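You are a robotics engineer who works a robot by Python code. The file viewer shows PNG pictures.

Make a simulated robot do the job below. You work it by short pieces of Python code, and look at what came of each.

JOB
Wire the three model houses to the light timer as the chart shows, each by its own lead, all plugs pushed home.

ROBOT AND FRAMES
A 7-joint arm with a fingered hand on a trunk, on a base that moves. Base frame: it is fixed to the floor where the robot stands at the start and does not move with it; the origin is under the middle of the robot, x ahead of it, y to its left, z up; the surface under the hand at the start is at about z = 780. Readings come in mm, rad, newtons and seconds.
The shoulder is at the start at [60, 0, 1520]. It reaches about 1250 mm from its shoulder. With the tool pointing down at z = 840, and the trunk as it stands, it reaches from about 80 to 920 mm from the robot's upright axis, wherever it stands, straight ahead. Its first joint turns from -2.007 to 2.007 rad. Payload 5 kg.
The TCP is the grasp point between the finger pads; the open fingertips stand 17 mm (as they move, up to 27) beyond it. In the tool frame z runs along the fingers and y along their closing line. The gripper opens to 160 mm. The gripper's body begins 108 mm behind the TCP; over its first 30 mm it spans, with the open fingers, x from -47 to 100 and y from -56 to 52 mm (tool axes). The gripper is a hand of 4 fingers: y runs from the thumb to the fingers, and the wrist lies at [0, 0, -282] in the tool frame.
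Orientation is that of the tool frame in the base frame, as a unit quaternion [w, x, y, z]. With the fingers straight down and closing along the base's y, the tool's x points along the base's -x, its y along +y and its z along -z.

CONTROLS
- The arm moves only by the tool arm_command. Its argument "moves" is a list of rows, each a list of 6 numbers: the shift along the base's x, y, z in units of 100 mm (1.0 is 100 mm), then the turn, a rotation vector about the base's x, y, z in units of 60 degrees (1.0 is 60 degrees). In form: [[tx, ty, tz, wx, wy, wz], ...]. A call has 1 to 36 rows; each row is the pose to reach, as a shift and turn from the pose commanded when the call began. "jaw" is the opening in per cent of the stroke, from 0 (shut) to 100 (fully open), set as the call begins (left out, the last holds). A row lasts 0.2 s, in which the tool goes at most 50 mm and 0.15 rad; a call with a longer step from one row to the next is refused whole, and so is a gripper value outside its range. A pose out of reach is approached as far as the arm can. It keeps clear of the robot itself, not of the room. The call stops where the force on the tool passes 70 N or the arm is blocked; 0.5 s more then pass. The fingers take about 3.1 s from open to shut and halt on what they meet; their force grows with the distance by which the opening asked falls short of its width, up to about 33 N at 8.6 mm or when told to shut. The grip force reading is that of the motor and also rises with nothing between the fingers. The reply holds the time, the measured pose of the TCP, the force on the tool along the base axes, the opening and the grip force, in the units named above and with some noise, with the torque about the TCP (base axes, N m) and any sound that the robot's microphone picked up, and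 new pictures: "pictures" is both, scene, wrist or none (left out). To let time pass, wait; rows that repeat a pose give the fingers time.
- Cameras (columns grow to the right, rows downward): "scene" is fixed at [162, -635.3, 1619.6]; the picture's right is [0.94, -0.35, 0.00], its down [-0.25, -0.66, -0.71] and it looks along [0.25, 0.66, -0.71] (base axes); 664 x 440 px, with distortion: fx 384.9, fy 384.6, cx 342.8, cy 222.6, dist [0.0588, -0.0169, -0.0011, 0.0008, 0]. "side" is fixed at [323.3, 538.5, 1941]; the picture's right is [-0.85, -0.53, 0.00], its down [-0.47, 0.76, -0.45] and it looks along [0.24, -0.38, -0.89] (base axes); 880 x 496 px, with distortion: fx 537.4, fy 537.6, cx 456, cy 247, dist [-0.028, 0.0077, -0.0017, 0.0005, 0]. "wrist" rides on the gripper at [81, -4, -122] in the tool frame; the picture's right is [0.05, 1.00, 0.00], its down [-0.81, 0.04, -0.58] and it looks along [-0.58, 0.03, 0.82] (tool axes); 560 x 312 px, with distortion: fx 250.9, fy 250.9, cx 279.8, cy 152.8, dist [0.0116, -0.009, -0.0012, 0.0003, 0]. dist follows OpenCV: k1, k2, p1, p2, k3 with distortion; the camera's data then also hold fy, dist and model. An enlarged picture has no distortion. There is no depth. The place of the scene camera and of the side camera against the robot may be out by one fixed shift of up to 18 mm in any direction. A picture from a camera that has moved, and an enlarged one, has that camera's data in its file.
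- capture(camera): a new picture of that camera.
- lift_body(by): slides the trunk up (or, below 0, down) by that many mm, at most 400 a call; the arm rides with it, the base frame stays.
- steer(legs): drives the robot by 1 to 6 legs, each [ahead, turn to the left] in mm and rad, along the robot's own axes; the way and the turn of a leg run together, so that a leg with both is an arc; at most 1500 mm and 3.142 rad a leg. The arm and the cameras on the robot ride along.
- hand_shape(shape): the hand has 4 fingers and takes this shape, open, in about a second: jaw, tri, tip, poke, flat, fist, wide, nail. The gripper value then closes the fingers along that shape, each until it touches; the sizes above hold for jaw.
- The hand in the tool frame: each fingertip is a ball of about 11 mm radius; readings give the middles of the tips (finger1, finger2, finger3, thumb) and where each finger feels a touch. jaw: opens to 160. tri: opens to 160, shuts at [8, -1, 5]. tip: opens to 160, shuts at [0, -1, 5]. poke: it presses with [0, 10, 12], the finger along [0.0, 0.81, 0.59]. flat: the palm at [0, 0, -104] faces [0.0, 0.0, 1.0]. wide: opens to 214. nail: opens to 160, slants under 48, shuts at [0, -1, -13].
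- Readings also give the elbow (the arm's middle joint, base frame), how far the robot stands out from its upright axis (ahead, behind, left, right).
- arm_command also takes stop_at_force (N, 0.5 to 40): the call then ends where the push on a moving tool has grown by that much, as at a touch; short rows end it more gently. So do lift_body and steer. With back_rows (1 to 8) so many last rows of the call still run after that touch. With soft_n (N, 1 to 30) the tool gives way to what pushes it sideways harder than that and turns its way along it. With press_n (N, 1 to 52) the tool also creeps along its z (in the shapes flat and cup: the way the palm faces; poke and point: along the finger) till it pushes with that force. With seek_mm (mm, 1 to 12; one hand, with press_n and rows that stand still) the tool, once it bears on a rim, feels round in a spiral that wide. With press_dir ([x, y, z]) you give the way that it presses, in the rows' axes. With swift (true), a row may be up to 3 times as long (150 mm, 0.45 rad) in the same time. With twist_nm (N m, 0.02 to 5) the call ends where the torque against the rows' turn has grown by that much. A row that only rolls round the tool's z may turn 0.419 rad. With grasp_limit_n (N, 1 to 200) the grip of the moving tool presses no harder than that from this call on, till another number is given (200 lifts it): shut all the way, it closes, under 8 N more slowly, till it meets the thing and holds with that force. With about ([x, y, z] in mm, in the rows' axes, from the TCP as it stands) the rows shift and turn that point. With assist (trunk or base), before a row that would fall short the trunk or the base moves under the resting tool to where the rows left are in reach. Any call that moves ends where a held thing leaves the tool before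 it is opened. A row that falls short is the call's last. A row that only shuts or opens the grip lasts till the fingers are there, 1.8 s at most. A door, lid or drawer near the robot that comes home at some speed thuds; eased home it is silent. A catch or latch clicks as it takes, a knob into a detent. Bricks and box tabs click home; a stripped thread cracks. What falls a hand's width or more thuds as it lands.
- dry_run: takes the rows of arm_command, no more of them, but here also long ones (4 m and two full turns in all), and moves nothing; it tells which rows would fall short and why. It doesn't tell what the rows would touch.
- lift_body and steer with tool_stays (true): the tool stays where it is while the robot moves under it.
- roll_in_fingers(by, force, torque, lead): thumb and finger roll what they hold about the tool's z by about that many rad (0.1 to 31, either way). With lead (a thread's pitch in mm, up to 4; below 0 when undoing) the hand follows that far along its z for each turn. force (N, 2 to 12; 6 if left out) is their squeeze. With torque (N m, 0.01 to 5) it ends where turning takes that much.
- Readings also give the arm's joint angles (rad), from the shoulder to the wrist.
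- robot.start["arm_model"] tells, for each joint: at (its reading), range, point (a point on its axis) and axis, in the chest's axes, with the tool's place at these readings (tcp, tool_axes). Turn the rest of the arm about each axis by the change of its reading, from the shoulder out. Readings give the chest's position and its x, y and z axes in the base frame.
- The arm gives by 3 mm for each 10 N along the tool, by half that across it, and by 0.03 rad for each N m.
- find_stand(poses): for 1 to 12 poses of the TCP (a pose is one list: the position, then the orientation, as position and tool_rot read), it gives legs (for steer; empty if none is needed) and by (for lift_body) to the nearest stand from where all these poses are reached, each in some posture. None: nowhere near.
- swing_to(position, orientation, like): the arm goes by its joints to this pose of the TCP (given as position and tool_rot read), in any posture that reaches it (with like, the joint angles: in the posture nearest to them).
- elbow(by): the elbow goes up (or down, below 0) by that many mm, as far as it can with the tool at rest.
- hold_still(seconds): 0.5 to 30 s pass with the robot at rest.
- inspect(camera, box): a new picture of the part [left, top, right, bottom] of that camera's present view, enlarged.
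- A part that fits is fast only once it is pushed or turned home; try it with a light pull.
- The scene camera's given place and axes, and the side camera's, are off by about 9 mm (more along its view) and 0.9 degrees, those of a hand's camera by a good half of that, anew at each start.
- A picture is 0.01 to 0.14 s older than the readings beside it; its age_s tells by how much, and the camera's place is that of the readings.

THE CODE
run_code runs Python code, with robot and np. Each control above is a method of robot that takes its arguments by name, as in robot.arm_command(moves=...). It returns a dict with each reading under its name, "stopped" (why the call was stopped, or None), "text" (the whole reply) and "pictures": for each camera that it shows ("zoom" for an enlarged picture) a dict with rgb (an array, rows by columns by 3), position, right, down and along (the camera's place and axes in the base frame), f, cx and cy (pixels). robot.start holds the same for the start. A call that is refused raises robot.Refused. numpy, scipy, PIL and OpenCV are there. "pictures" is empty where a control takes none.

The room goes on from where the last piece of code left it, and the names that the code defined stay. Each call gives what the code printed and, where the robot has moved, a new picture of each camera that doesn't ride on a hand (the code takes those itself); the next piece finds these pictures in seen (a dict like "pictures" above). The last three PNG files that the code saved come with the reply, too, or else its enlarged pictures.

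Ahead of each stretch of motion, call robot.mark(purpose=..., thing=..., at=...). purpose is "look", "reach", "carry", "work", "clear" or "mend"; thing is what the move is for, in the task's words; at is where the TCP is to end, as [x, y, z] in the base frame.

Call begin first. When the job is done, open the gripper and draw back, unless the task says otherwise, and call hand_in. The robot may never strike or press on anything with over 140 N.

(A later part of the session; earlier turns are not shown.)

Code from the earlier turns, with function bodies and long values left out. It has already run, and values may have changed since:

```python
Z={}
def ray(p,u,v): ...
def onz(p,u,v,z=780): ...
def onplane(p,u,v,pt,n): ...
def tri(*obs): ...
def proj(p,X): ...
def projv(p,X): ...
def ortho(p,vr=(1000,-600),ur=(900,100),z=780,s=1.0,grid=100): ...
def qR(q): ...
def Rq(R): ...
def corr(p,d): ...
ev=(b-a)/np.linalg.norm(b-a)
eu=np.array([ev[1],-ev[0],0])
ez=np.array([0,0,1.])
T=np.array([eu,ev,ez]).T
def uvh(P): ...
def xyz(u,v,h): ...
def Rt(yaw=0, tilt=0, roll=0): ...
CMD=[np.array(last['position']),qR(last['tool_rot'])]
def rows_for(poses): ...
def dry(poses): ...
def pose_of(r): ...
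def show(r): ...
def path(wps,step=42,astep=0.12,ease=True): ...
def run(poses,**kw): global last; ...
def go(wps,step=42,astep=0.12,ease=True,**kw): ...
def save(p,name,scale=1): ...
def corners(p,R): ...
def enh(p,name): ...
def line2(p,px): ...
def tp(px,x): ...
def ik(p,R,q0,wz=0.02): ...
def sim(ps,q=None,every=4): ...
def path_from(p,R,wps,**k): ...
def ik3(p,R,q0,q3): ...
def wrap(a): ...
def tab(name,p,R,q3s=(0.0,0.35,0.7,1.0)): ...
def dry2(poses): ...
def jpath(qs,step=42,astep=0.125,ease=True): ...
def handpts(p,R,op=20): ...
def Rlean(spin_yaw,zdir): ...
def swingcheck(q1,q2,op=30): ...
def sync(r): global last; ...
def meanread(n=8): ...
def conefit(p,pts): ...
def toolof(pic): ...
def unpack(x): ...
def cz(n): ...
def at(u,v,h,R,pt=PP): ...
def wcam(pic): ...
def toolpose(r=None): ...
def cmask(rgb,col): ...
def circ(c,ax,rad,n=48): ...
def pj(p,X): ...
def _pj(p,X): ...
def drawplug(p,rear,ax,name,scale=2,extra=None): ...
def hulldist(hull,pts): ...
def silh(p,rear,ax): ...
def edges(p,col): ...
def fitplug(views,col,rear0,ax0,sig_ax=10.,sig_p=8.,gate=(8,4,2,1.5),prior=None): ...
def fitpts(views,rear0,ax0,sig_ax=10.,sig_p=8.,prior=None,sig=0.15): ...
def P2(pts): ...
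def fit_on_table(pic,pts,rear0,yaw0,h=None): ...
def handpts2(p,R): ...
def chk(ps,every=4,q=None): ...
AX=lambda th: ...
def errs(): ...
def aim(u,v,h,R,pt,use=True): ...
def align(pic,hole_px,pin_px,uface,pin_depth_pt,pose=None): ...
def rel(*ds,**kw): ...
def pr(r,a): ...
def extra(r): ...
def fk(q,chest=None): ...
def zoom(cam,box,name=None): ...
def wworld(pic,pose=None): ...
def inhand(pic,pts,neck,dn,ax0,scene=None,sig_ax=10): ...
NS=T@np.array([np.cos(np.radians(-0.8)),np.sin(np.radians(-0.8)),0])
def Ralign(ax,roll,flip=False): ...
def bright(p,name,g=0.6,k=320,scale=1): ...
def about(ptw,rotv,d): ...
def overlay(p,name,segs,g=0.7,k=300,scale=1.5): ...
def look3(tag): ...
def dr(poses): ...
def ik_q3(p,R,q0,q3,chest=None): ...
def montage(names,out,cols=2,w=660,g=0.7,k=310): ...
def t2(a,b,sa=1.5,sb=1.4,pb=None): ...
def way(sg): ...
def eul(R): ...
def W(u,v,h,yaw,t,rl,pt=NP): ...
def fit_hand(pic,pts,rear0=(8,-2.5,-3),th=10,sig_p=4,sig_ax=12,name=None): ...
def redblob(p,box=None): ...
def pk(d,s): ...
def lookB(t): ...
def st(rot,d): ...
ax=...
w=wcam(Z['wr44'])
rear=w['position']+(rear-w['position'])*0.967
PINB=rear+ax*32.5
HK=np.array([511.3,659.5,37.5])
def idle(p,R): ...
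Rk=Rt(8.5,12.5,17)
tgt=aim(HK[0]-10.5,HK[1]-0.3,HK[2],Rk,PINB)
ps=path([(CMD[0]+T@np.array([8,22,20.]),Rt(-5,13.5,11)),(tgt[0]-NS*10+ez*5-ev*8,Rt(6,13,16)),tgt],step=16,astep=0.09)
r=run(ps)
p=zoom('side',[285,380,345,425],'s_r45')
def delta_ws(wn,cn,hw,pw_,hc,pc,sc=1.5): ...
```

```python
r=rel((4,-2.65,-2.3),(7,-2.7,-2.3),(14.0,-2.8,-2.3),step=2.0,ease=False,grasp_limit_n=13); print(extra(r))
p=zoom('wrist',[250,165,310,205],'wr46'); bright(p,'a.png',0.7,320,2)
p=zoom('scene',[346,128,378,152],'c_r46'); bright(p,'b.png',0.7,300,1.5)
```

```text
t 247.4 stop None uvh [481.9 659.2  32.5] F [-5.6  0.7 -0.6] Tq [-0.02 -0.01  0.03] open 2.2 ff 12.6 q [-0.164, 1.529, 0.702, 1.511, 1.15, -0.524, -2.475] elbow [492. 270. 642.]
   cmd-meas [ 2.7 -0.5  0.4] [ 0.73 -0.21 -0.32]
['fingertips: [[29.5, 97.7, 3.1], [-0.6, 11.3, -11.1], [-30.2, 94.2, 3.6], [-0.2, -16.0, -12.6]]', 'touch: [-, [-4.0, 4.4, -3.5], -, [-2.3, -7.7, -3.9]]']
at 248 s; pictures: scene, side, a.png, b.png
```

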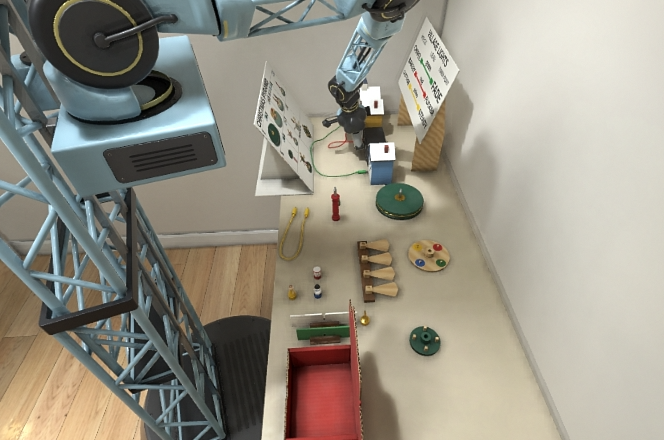

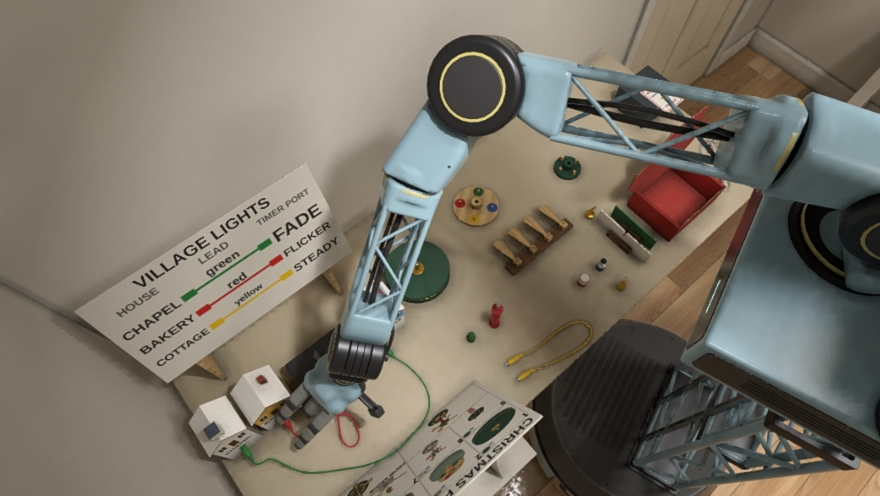

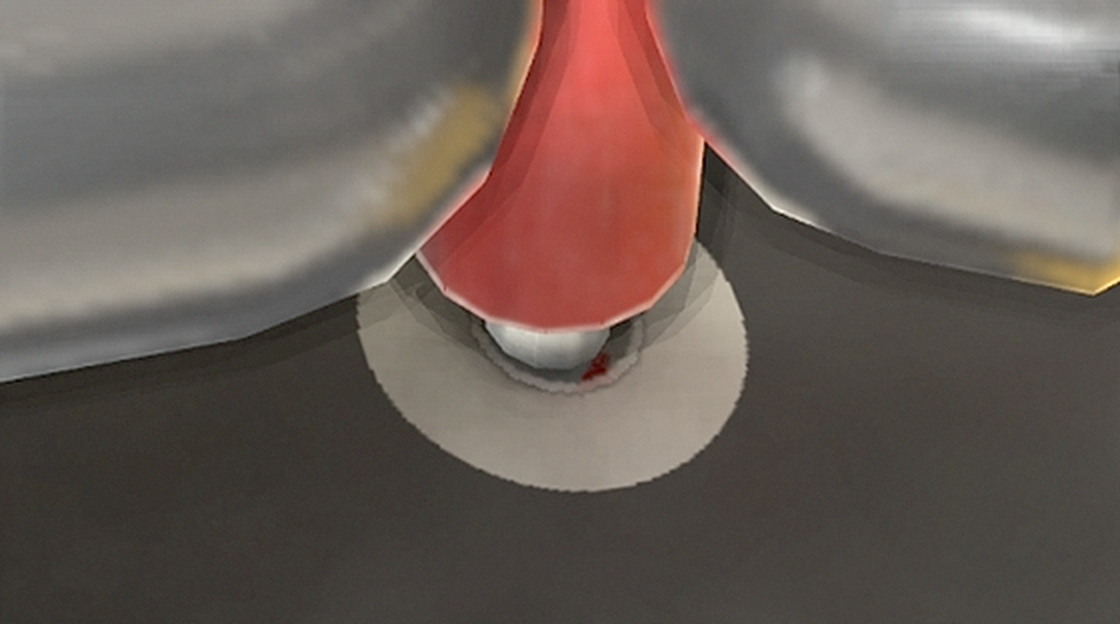

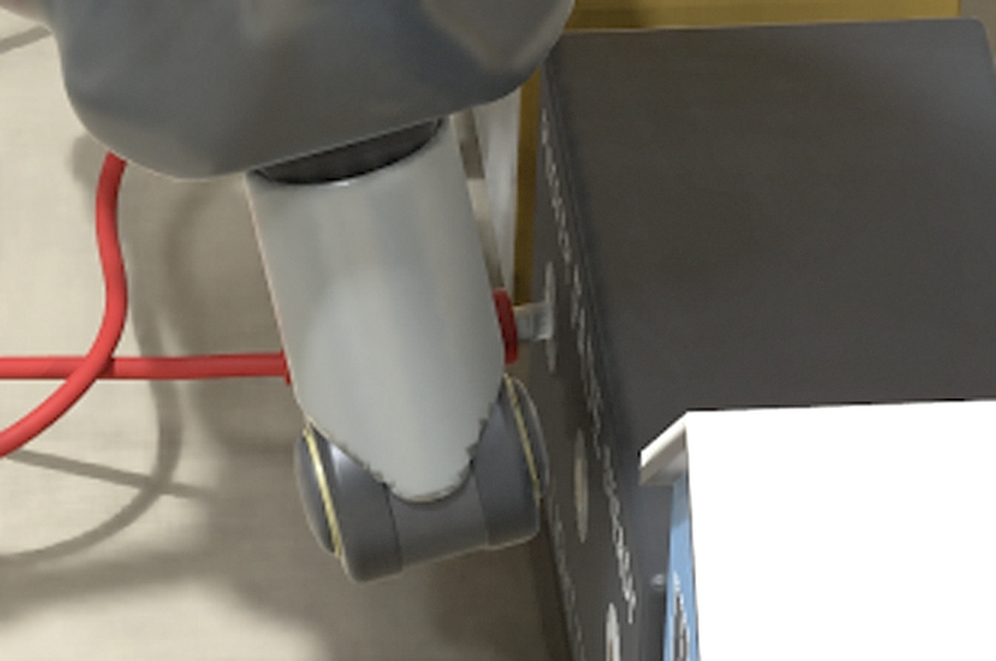

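```python
p0,R0_=CMD; z=R0_[:,2]
base=p0-NS*2.4
Rj=Rt(-0.8,28,24)
robot.mark(purpose='clear',thing='red plug in FLICKER',at=list(xyz(448,655,100)))
ps=[(base,R0_),(base,R0_),(base-z*4-NS*0.5,R0_)]
CM0=list(CMD); CMD[:]=ps[-1]
ps+=path([(base-z*18-NS*4+ez*4,R0_),(xyz(462,652,74),Rt(4,20,21)),(xyz(448,655,100),Rj)],step=24)
CMD[:]=CM0
r=run(ps,jaw=13,grasp_limit_n=200); print(extra(r))
p=zoom('wrist',[215,45,335,135],'wr47'); bright(p,'a.png',0.8,290,2)
p=zoom('scene',[338,125,378,157],'c_r47'); bright(p,'b.png',0.7,300,1.5)
```

```text
t 249.9 stop None uvh [446.8 653.1  99.3] F [-0.1 -0.9  0.1] Tq [ 0.02 -0.02 -0.02] open 20.5 ff 0.1 q [-0.159, 1.545, 0.817, 1.751, 0.677, -1.018, -1.861] elbow [492. 267. 642.]
   cmd-meas [1.2 1.9 0.7] [ 0.32 -0.13  0.09]
['fingertips: [[30.6, 123.6, -15.1], [-0.2, 20.7, -12.2], [-29.7, 124.5, -14.7], [0.1, -22.5, -14.1]]']
at 250 s; pictures: scene, side, a.png, b.png
```

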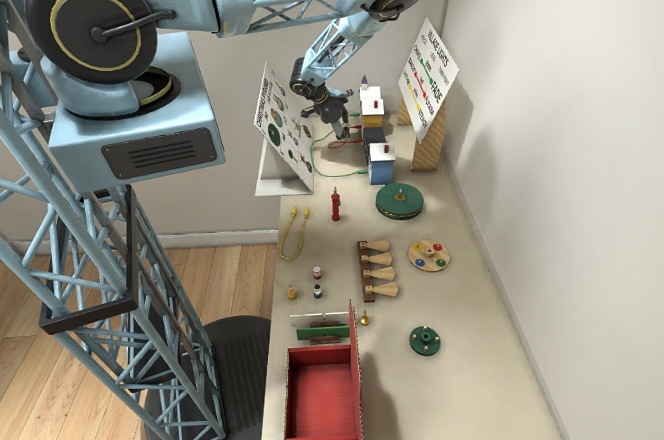

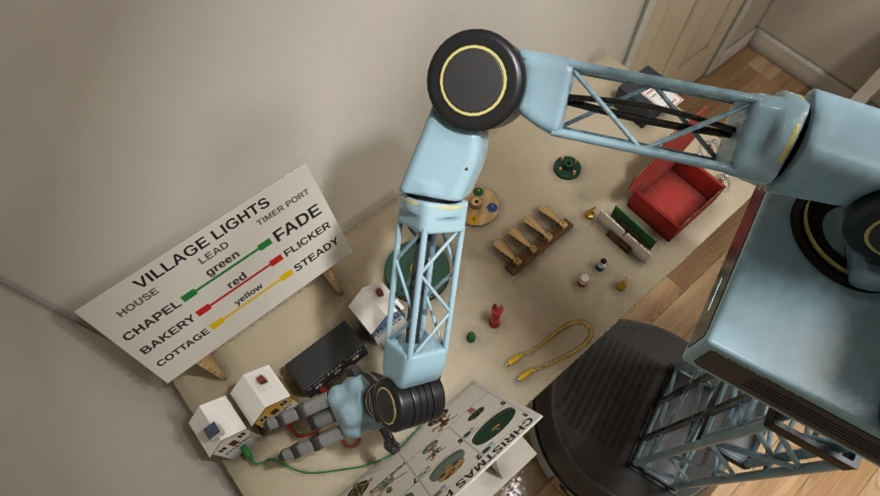

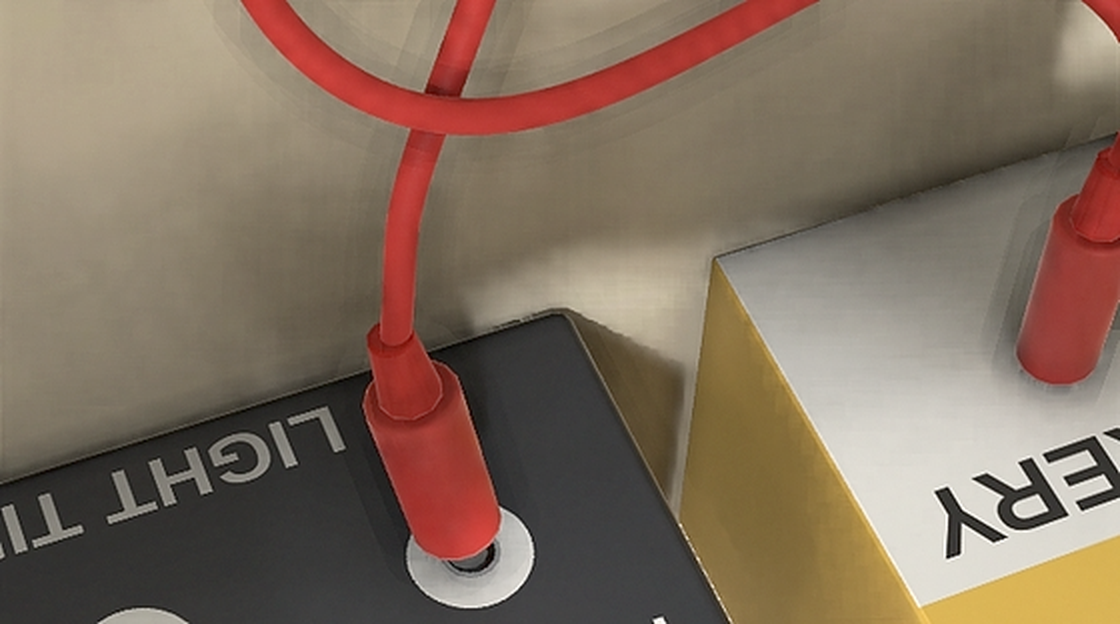

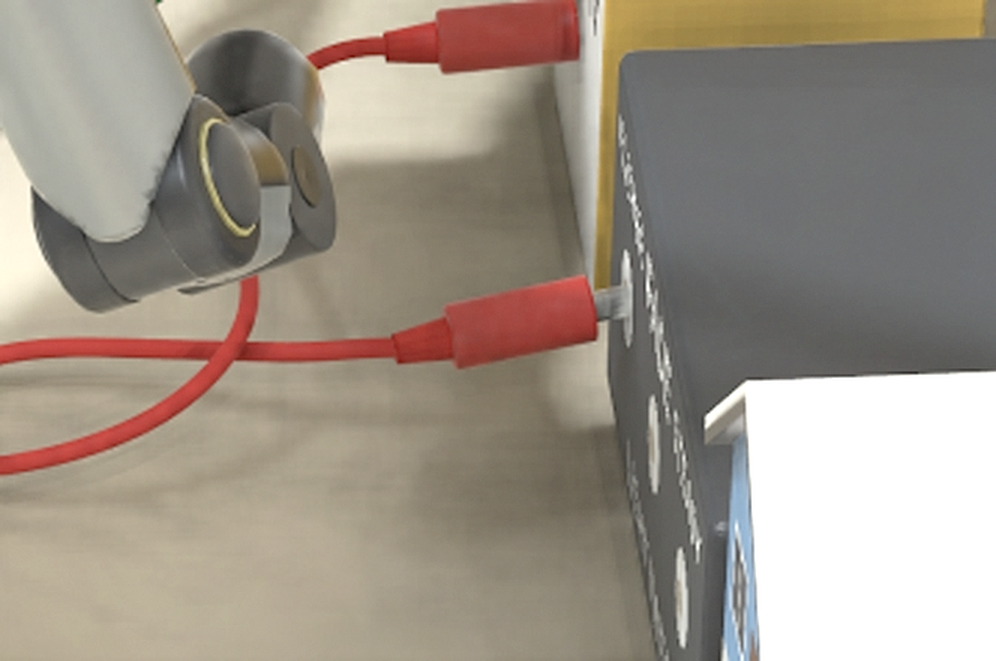

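```python
w=wworld(Z['wr47']); c_=cz('c_r47'); Q={}
for n,a,b in (('hole',(470,555),(628,299)),('rear',(411,393),(452,337)),('neckend',(392,338),(396,349))):
    P_,res=tri((w,*P2(a)),(c_,b[0]/1.5,b[1]/1.5)); Q[n]=uvh(P_); print(n,Q[n].round(1),np.round(res,1))
HK=np.array([511.3,659.6,37.2])
for n in Q: print(n,(Q[n]-Q['hole']).round(1))
NK=HK+(Q['neckend']+0.25*(Q['rear']-Q['neckend'])-Q['hole']); print(NK)
robot.mark(purpose='reach',thing='red plug in FLICKER, by its neck',at=list(xyz(*NK)))
r=robot.hand_shape(shape='jaw'); last=r; show(r)
PK=np.array([0,0.0,6.0]); Rk=Rt(3,43,22)
pg,Rg=aim(NK[0],NK[1],NK[2]+3.0,Rk,PK)
ps=path([(pg+ez*22-eu*3,Rg),(pg,Rg)],step=6.0,astep=0.03)
print(len(ps)); 
r=run(ps,jaw=15); print(extra(r))
p=zoom('wrist',[255,115,325,185],'wr48'); bright(p,'a.png',0.7,320,2)
p=zoom('scene',[338,125,378,157],'c_r48'); bright(p,'b.png',0.7,300,1.5)
p=zoom('side',[300,372,350,412],'s_r48'); bright(p,'c.png',0.7,300,1.3)
```

```text
hole [511.7 659.5  35.2] [2.1 2.1]
rear [479.6 655.1  31.4] [1.7 1.7]
neckend [469.6 653.6  30.6] [1.9 1.9]
hole [0. 0. 0.]
rear [-32.1  -4.5  -3.8]
neckend [-42.1  -5.9  -4.5]
[471.71 654.02  32.87]
t 250.8 stop None uvh [446.7 653.3  99.1] F [-0.8  1.   0.2] Tq [-0.03  0.01  0.02] open 158.9 ff 0.0 q [-0.161, 1.545, 0.815, 1.751, 0.679, -1.018, -1.862] elbow [490. 270. 645.]
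14
t 254.1 stop None uvh [470.1 654.4  40.3] F [-0.4 -0.2  0.6] Tq [-0.   -0.02  0.02] open 23.9 ff 0.1 q [-0.291, 1.655, 0.71, 1.6, 0.559, -1.194, -1.777] elbow [451. 315. 584.]
   cmd-meas [-0.1 -0.1  0.8] [ 0.51 -0.48  0.47]
['fingertips: [[30.7, 22.2, 6.0], [-0.2, 22.3, 6.3], [-29.9, 21.8, 7.2], [-0.1, -24.4, 4.3]]']
at 254 s; pictures: scene, side, a.png, b.png, c.png
```

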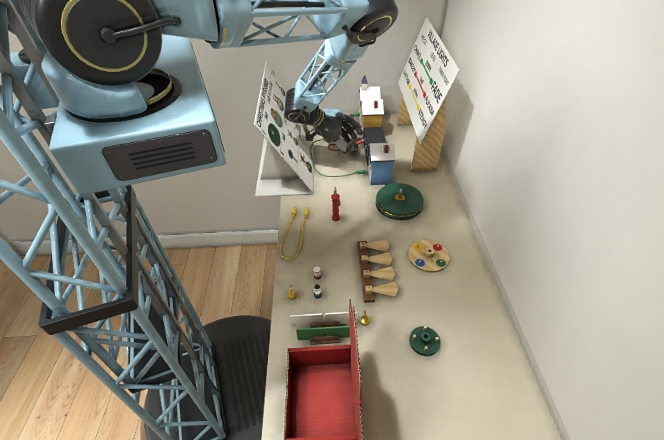

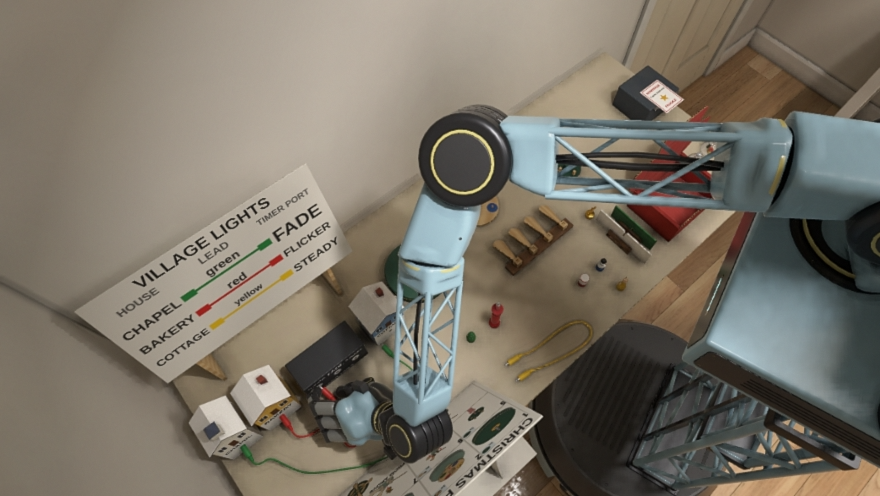

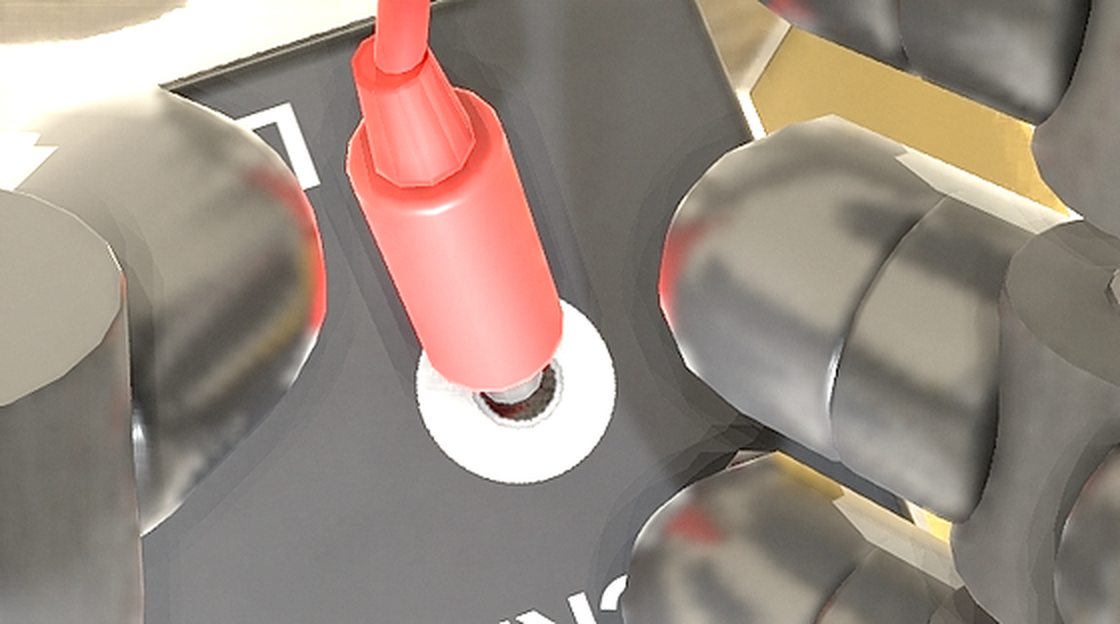

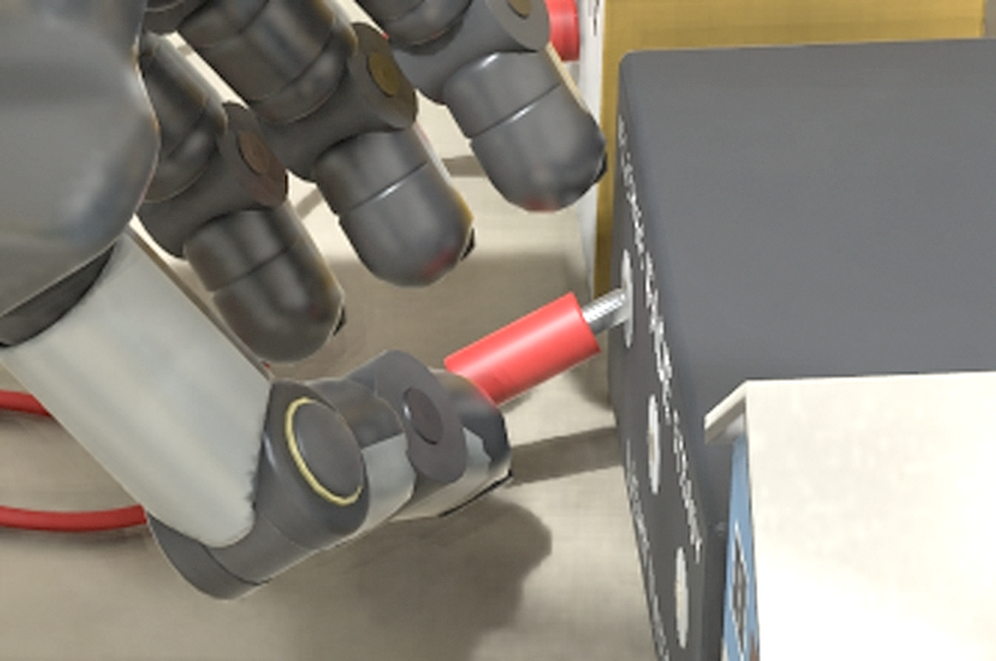

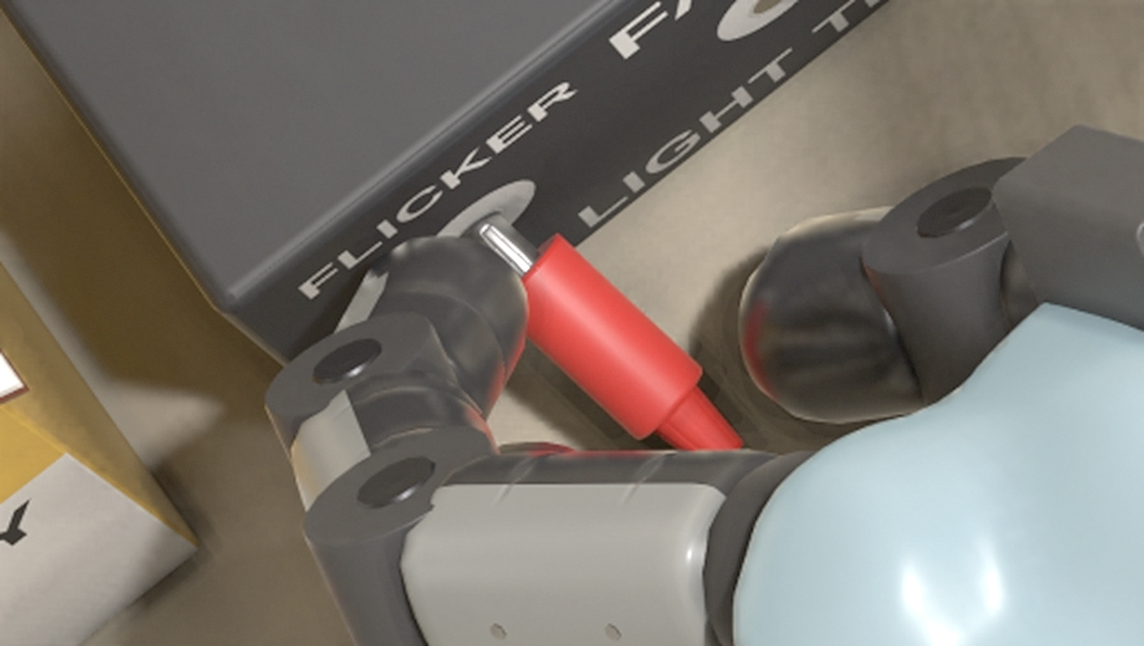

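```python
p=zoom('wrist',[190,20,420,190],'wr49'); bright(p,'a.png',0.8,290,2)
p=zoom('scene',[315,115,385,170],'c_r49'); bright(p,'b.png',0.7,300,1.5)
w=wworld(Z['wr48']); s_=cz('s_r48'); c_=cz('c_r48'); Q={}
for n,a,b in (('hole',(516,386),(487,220)),('rear',(421,152),(670,405)),('neckend',(392,62),(725,462))):
    P_,res=tri((w,*P2(a)),(s_,b[0]/1.3,b[1]/1.3)); Q[n]=uvh(P_); print(n,Q[n].round(1),np.round(res,1),(Q[n]-Q['hole']).round(1))
p,R=toolpose(); print([uvh(p+R@np.array(t)).round(0) for t in last['fingertips']])
```

```text
hole [511.1 660.1  37.8] [0.9 0.9] [0. 0. 0.]
rear [480.3 655.5  24.2] [1.9 1.9] [-30.7  -4.6 -13.6]
neckend [470.9 654.3  20.2] [2. 2.] [-40.2  -5.7 -17.6]
[array([451., 682.,  25.]), array([474., 676.,  44.]), array([497., 669.,  62.]), array([475., 632.,  28.])]
at 254 s; pictures: a.png, b.png
```

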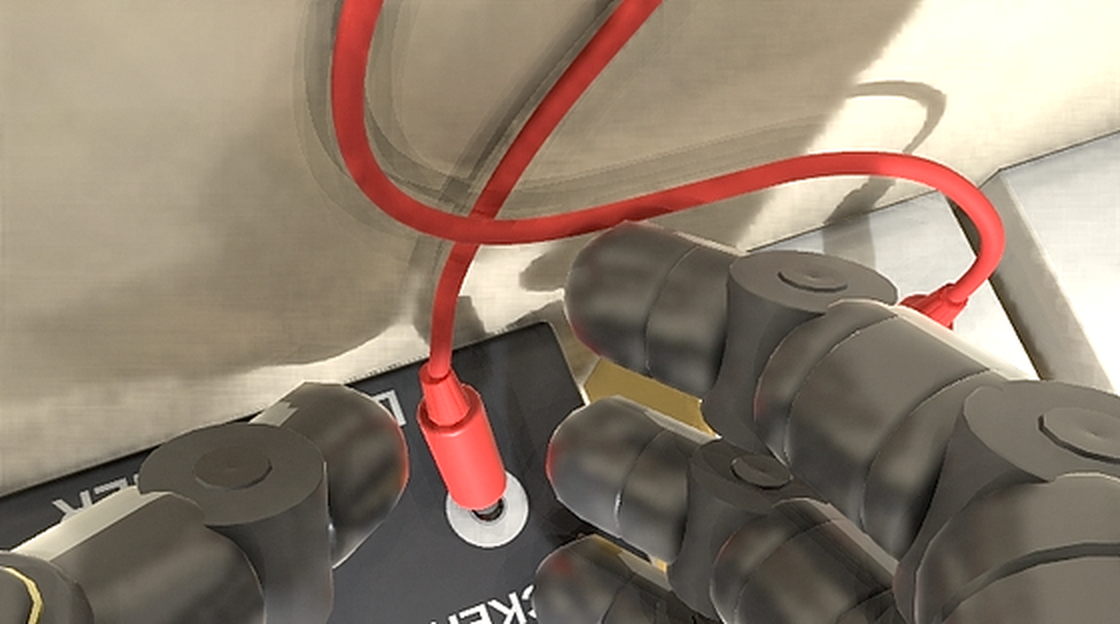

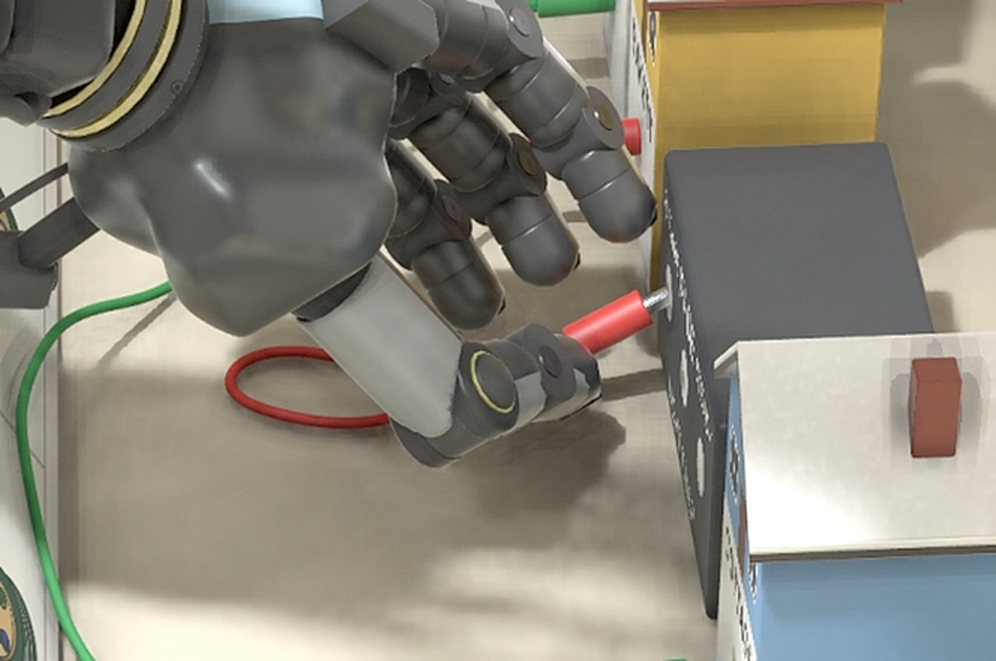

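```python
p0,R0_=CMD
robot.mark(purpose='mend',thing='red plug in FLICKER',at=list(xyz(452,652,92)))
ps=[(p0+ez*k,R0_) for k in (3,8,15)]
CM0=list(CMD); CMD[:]=ps[-1]
ps+=path([(p0+ez*30-eu*4,Rt(4,38,21)),(xyz(452,652,92),Rt(6,28,18))],step=16,astep=0.08)
CMD[:]=CM0
r=run(ps); print(extra(r))
p=zoom('wrist',[215,45,335,135],'wr50'); bright(p,'a.png',0.8,290,2)
p=zoom('scene',[338,125,378,157],'c_r50'); bright(p,'b.png',0.7,300,1.5)
```

```text
t 256.4 stop None uvh [451.6 650.   90.4] F [ 0.2 -0.2  0.3] Tq [-0.04 -0.03 -0.01] open 24.0 ff 0.0 q [-0.192, 1.518, 0.77, 1.71, 0.766, -0.934, -2.028] elbow [483. 281. 663.]
   cmd-meas [0.4 2.  1.6] [ 0.61 -0.19  0.15]
['fingertips: [[30.7, 22.2, 6.0], [-0.2, 22.3, 6.3], [-29.9, 21.8, 7.2], [-0.1, -24.4, 4.3]]']
at 256 s; pictures: scene, side, a.png, b.png
```

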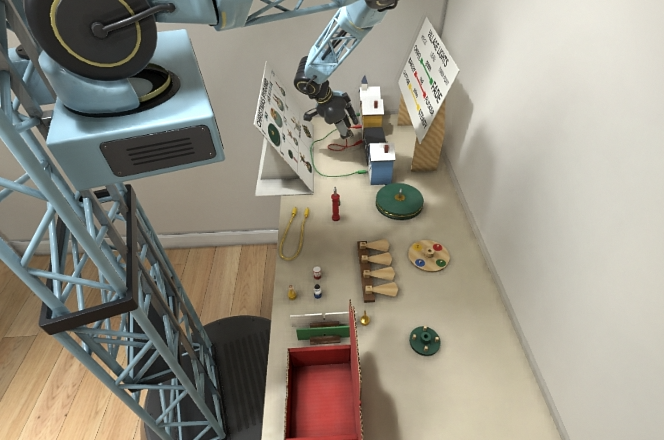

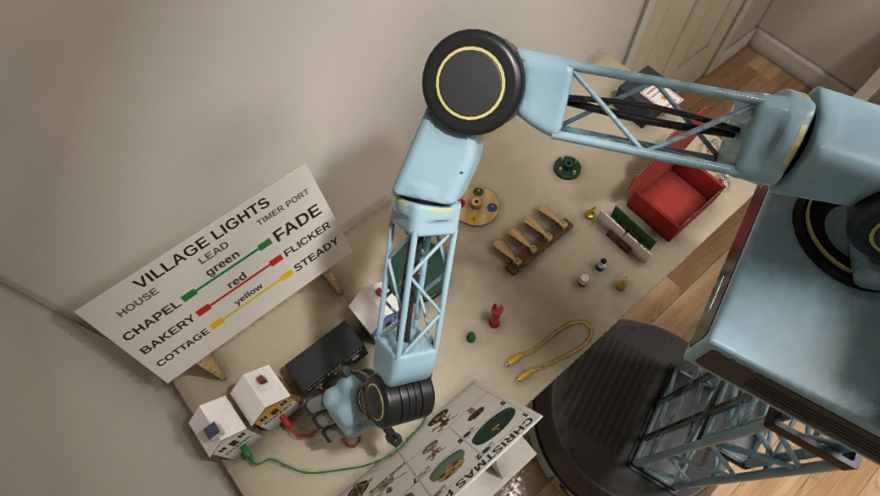

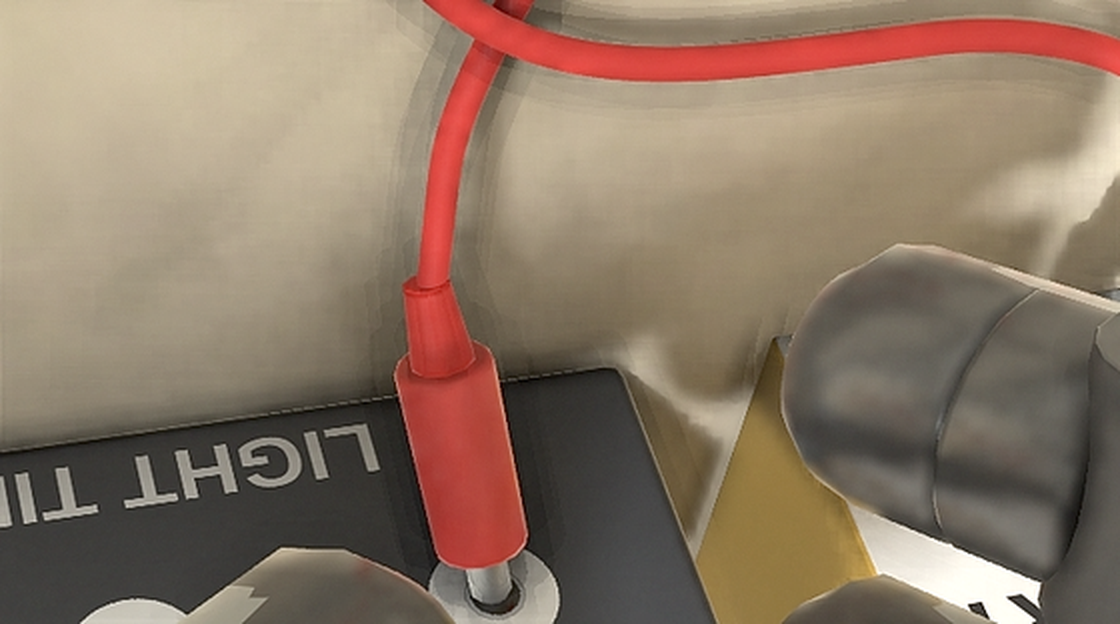

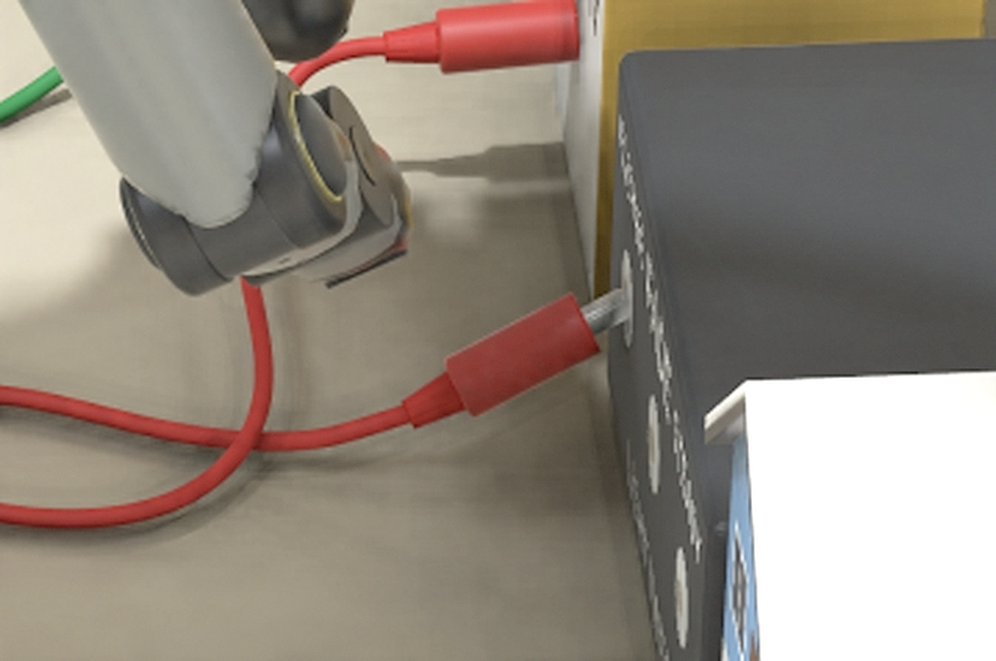

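```python
w=wworld(Z['wr50']); c_=cz('c_r50'); Q={}
for n,a,b in (('hole',(495,598),(628,299)),('rear',(444,367),(461,389)),('neckend',(428,288),(409,414))):
    P_,res=tri((w,*P2(a)),(c_,b[0]/1.5,b[1]/1.5)); Q[n]=uvh(P_); print(n,Q[n].round(1),np.round(res,1),(Q[n]-Q['hole']).round(1))
HK=np.array([511.2,659.8,37.5]); NK=HK+(Q['neckend']+0.25*(Q['rear']-Q['neckend'])-Q['hole']); print(NK)
r=robot.hand_shape(shape='tip'); last=r; show(r)
PK=np.array([0,-2.0,5.8]); Rk=Rt(7,28,15.5)
pg,Rg=aim(NK[0],NK[1],NK[2]+4.0,Rk,PK)
robot.mark(purpose='mend',thing='red plug in FLICKER, by its neck',at=list(pg))
ps=path([(pg+ez*24-eu*3,Rg),(pg,Rg)],step=5.6,astep=0.03); print(len(ps))
r=run(ps,jaw=12); print(extra(r))
p=zoom('wrist',[245,110,325,190],'wr51'); bright(p,'a.png',0.7,320,2)
p=zoom('scene',[338,125,378,157],'c_r51'); bright(p,'b.png',0.7,300,1.5)
p=zoom('side',[290,372,350,422],'s_r51'); bright(p,'c.png',0.7,300,1.3)
```

```text
hole [511.5 658.4  36.2] [2.3 2.3] [0. 0. 0.]
rear [481.5 653.3  22.1] [2.3 2.3] [-30.   -5.1 -14.1]
neckend [472.1 651.8  18.3] [2.3 2.3] [-39.4  -6.6 -18. ]
[474.14 653.56  20.51]
t 257.3 stop None uvh [451.7 650.   90.6] F [-0.4 -0.5  0. ] Tq [-0.   -0.03 -0.01] open 160.1 ff 0.1 q [-0.192, 1.518, 0.77, 1.71, 0.766, -0.934, -2.028] elbow [483. 281. 663.]
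13
t 260.4 stop None uvh [471.7 653.8  31.3] F [ 0.3 -0.4  0.2] Tq [0.02 0.02 0.03] open 21.1 ff 0.5 q [-0.229, 1.604, 0.716, 1.569, 0.757, -0.864, -2.082] elbow [470. 293. 620.]
   cmd-meas [-0.5  1.3 -0.1] [ 0.75  0.22 -0.06]
['fingertips: [[30.4, 124.2, -13.3], [-0.2, 13.9, 4.9], [-29.5, 123.3, -14.1], [-0.6, -22.4, 3.3]]']
at 260 s; pictures: scene, side, a.png, b.png, c.png
```

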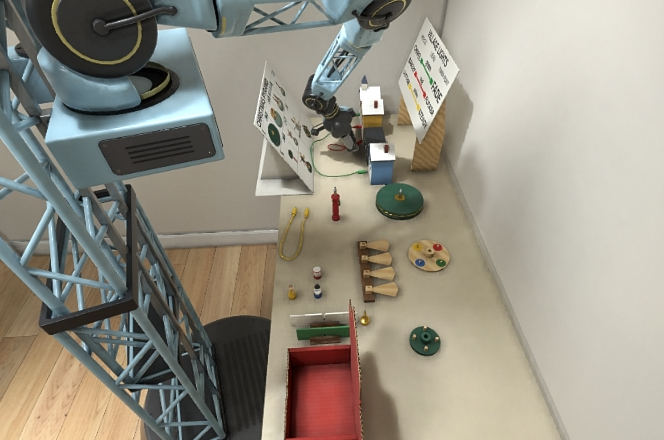

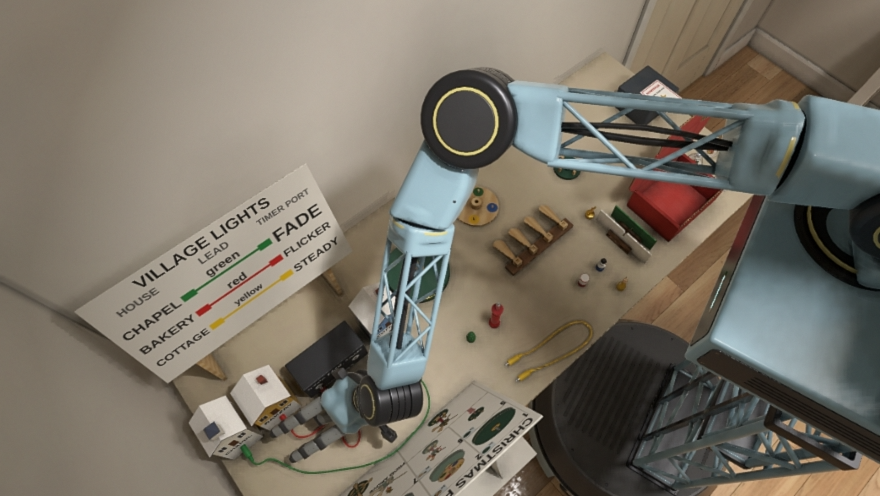

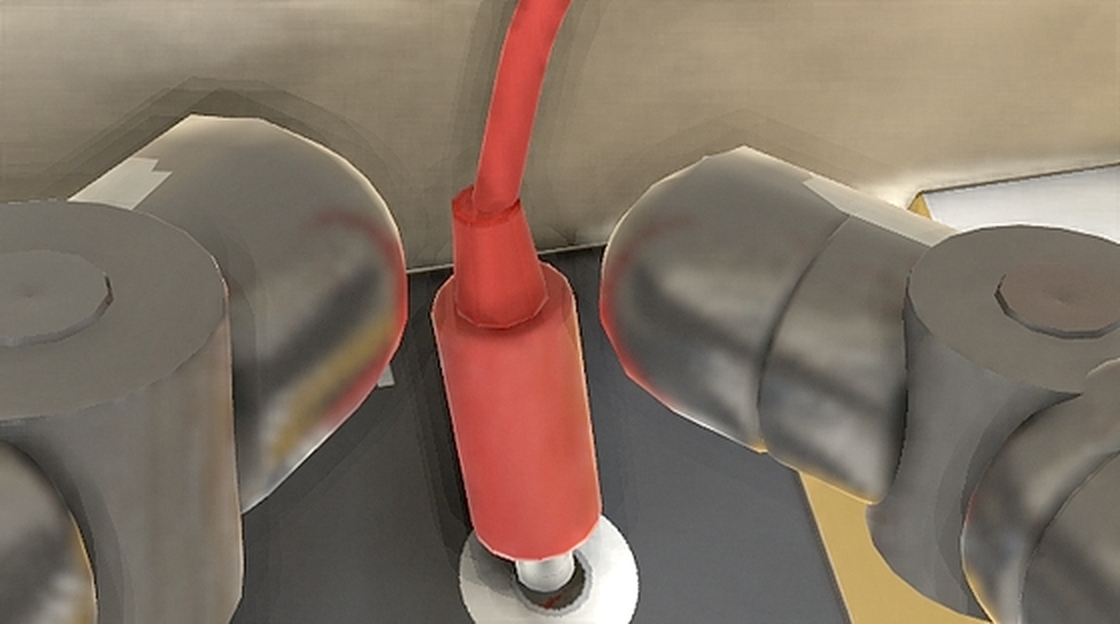

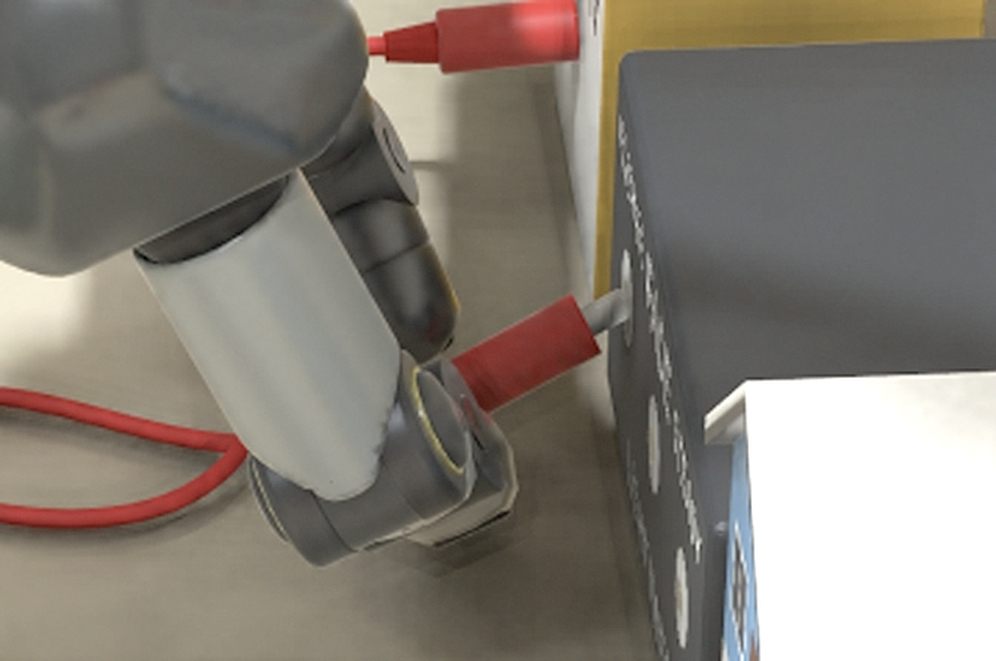

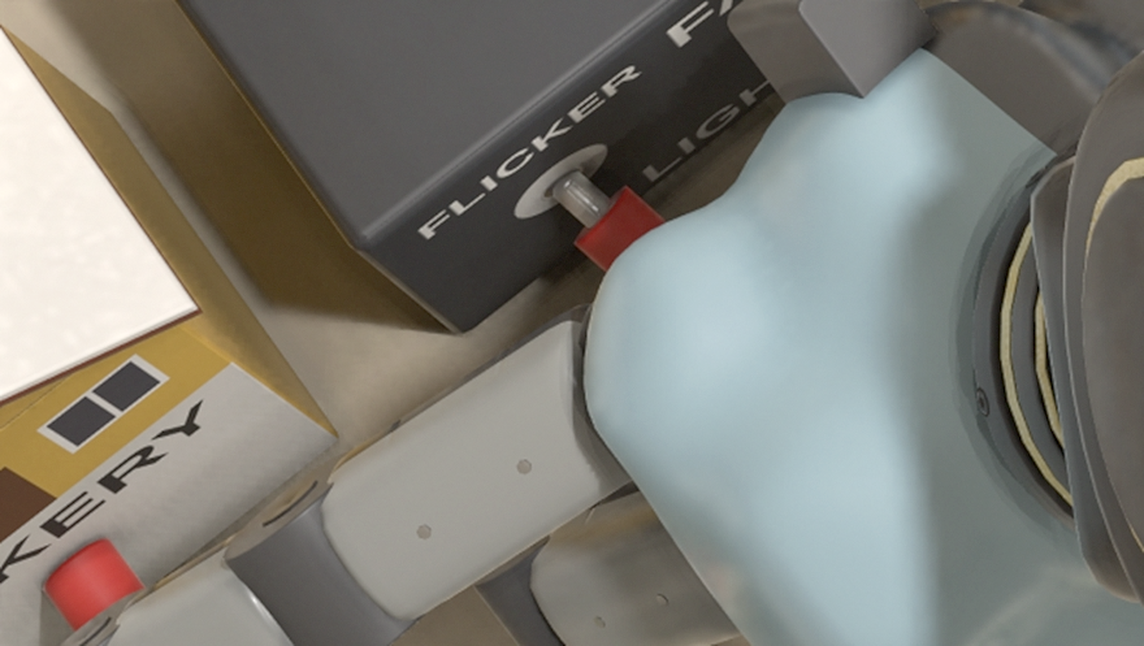

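```python
w=wworld(Z['wr51']); p,R=Z['wr51']['pose']; Q={}
for n,px,du in (('hole',(549,577),0),('neckend',(488,207),-39.8),('rear',(503,303),-30.4)):
    Q[n]=uvh(onplane(w,*P2(px),xyz(511.2+du,0,0),eu)); print(n,Q[n].round(1),(Q[n]-Q['hole']).round(1),(R.T@(xyz(*Q[n])-p)).round(1))
NK=Q['neckend']+0.25*(Q['rear']-Q['neckend']); PK=np.array([0,-3.5,4.0])
d=NK-uvh(p+R@PK); print(d.round(1))
r=rel(d,step=4,ease=False); print(extra(r))
p=zoom('wrist',[245,110,325,190],'wr52'); bright(p,'a.png',0.7,320,2)
p=zoom('scene',[338,125,378,157],'c_r52'); bright(p,'b.png',0.7,300,1.5)
w=wcam(Z['wr52']); print(pj(w,PK)*2)
```

```text
hole [511.2 659.7  37.8] [0. 0. 0.] [-38.3   2.1  13.5]
neckend [471.4 651.9  20.5] [-39.8  -7.9 -17.3] [ 4.9 -5.1  8.4]
rear [480.8 653.7  24.3] [-30.4  -6.  -13.6] [-5.2 -3.5  9.9]
[ 0.1  0.3 -5.5]
t 261.1 stop None uvh [471.6 653.9  26.9] F [ 0.1 -0.9  4. ] Tq [-0.04  0.01 -0.03] open 19.9 ff 0.0 q [-0.227, 1.613, 0.721, 1.562, 0.756, -0.867, -2.091] elbow [473. 294. 613.]
   cmd-meas [-0.3  1.4 -1.1] [ 0.75  0.22 -0.06]
['fingertips: [[29.8, 124.6, -15.3], [-0.1, 19.5, 6.3], [-29.9, 125.0, -15.5], [0.3, -20.5, 4.2]]', 'touch: [-, -, -, [7.7, -24.2, 17.8]]']
[505.04 290.28]
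at 261 s; pictures: scene, side, a.png, b.png
```

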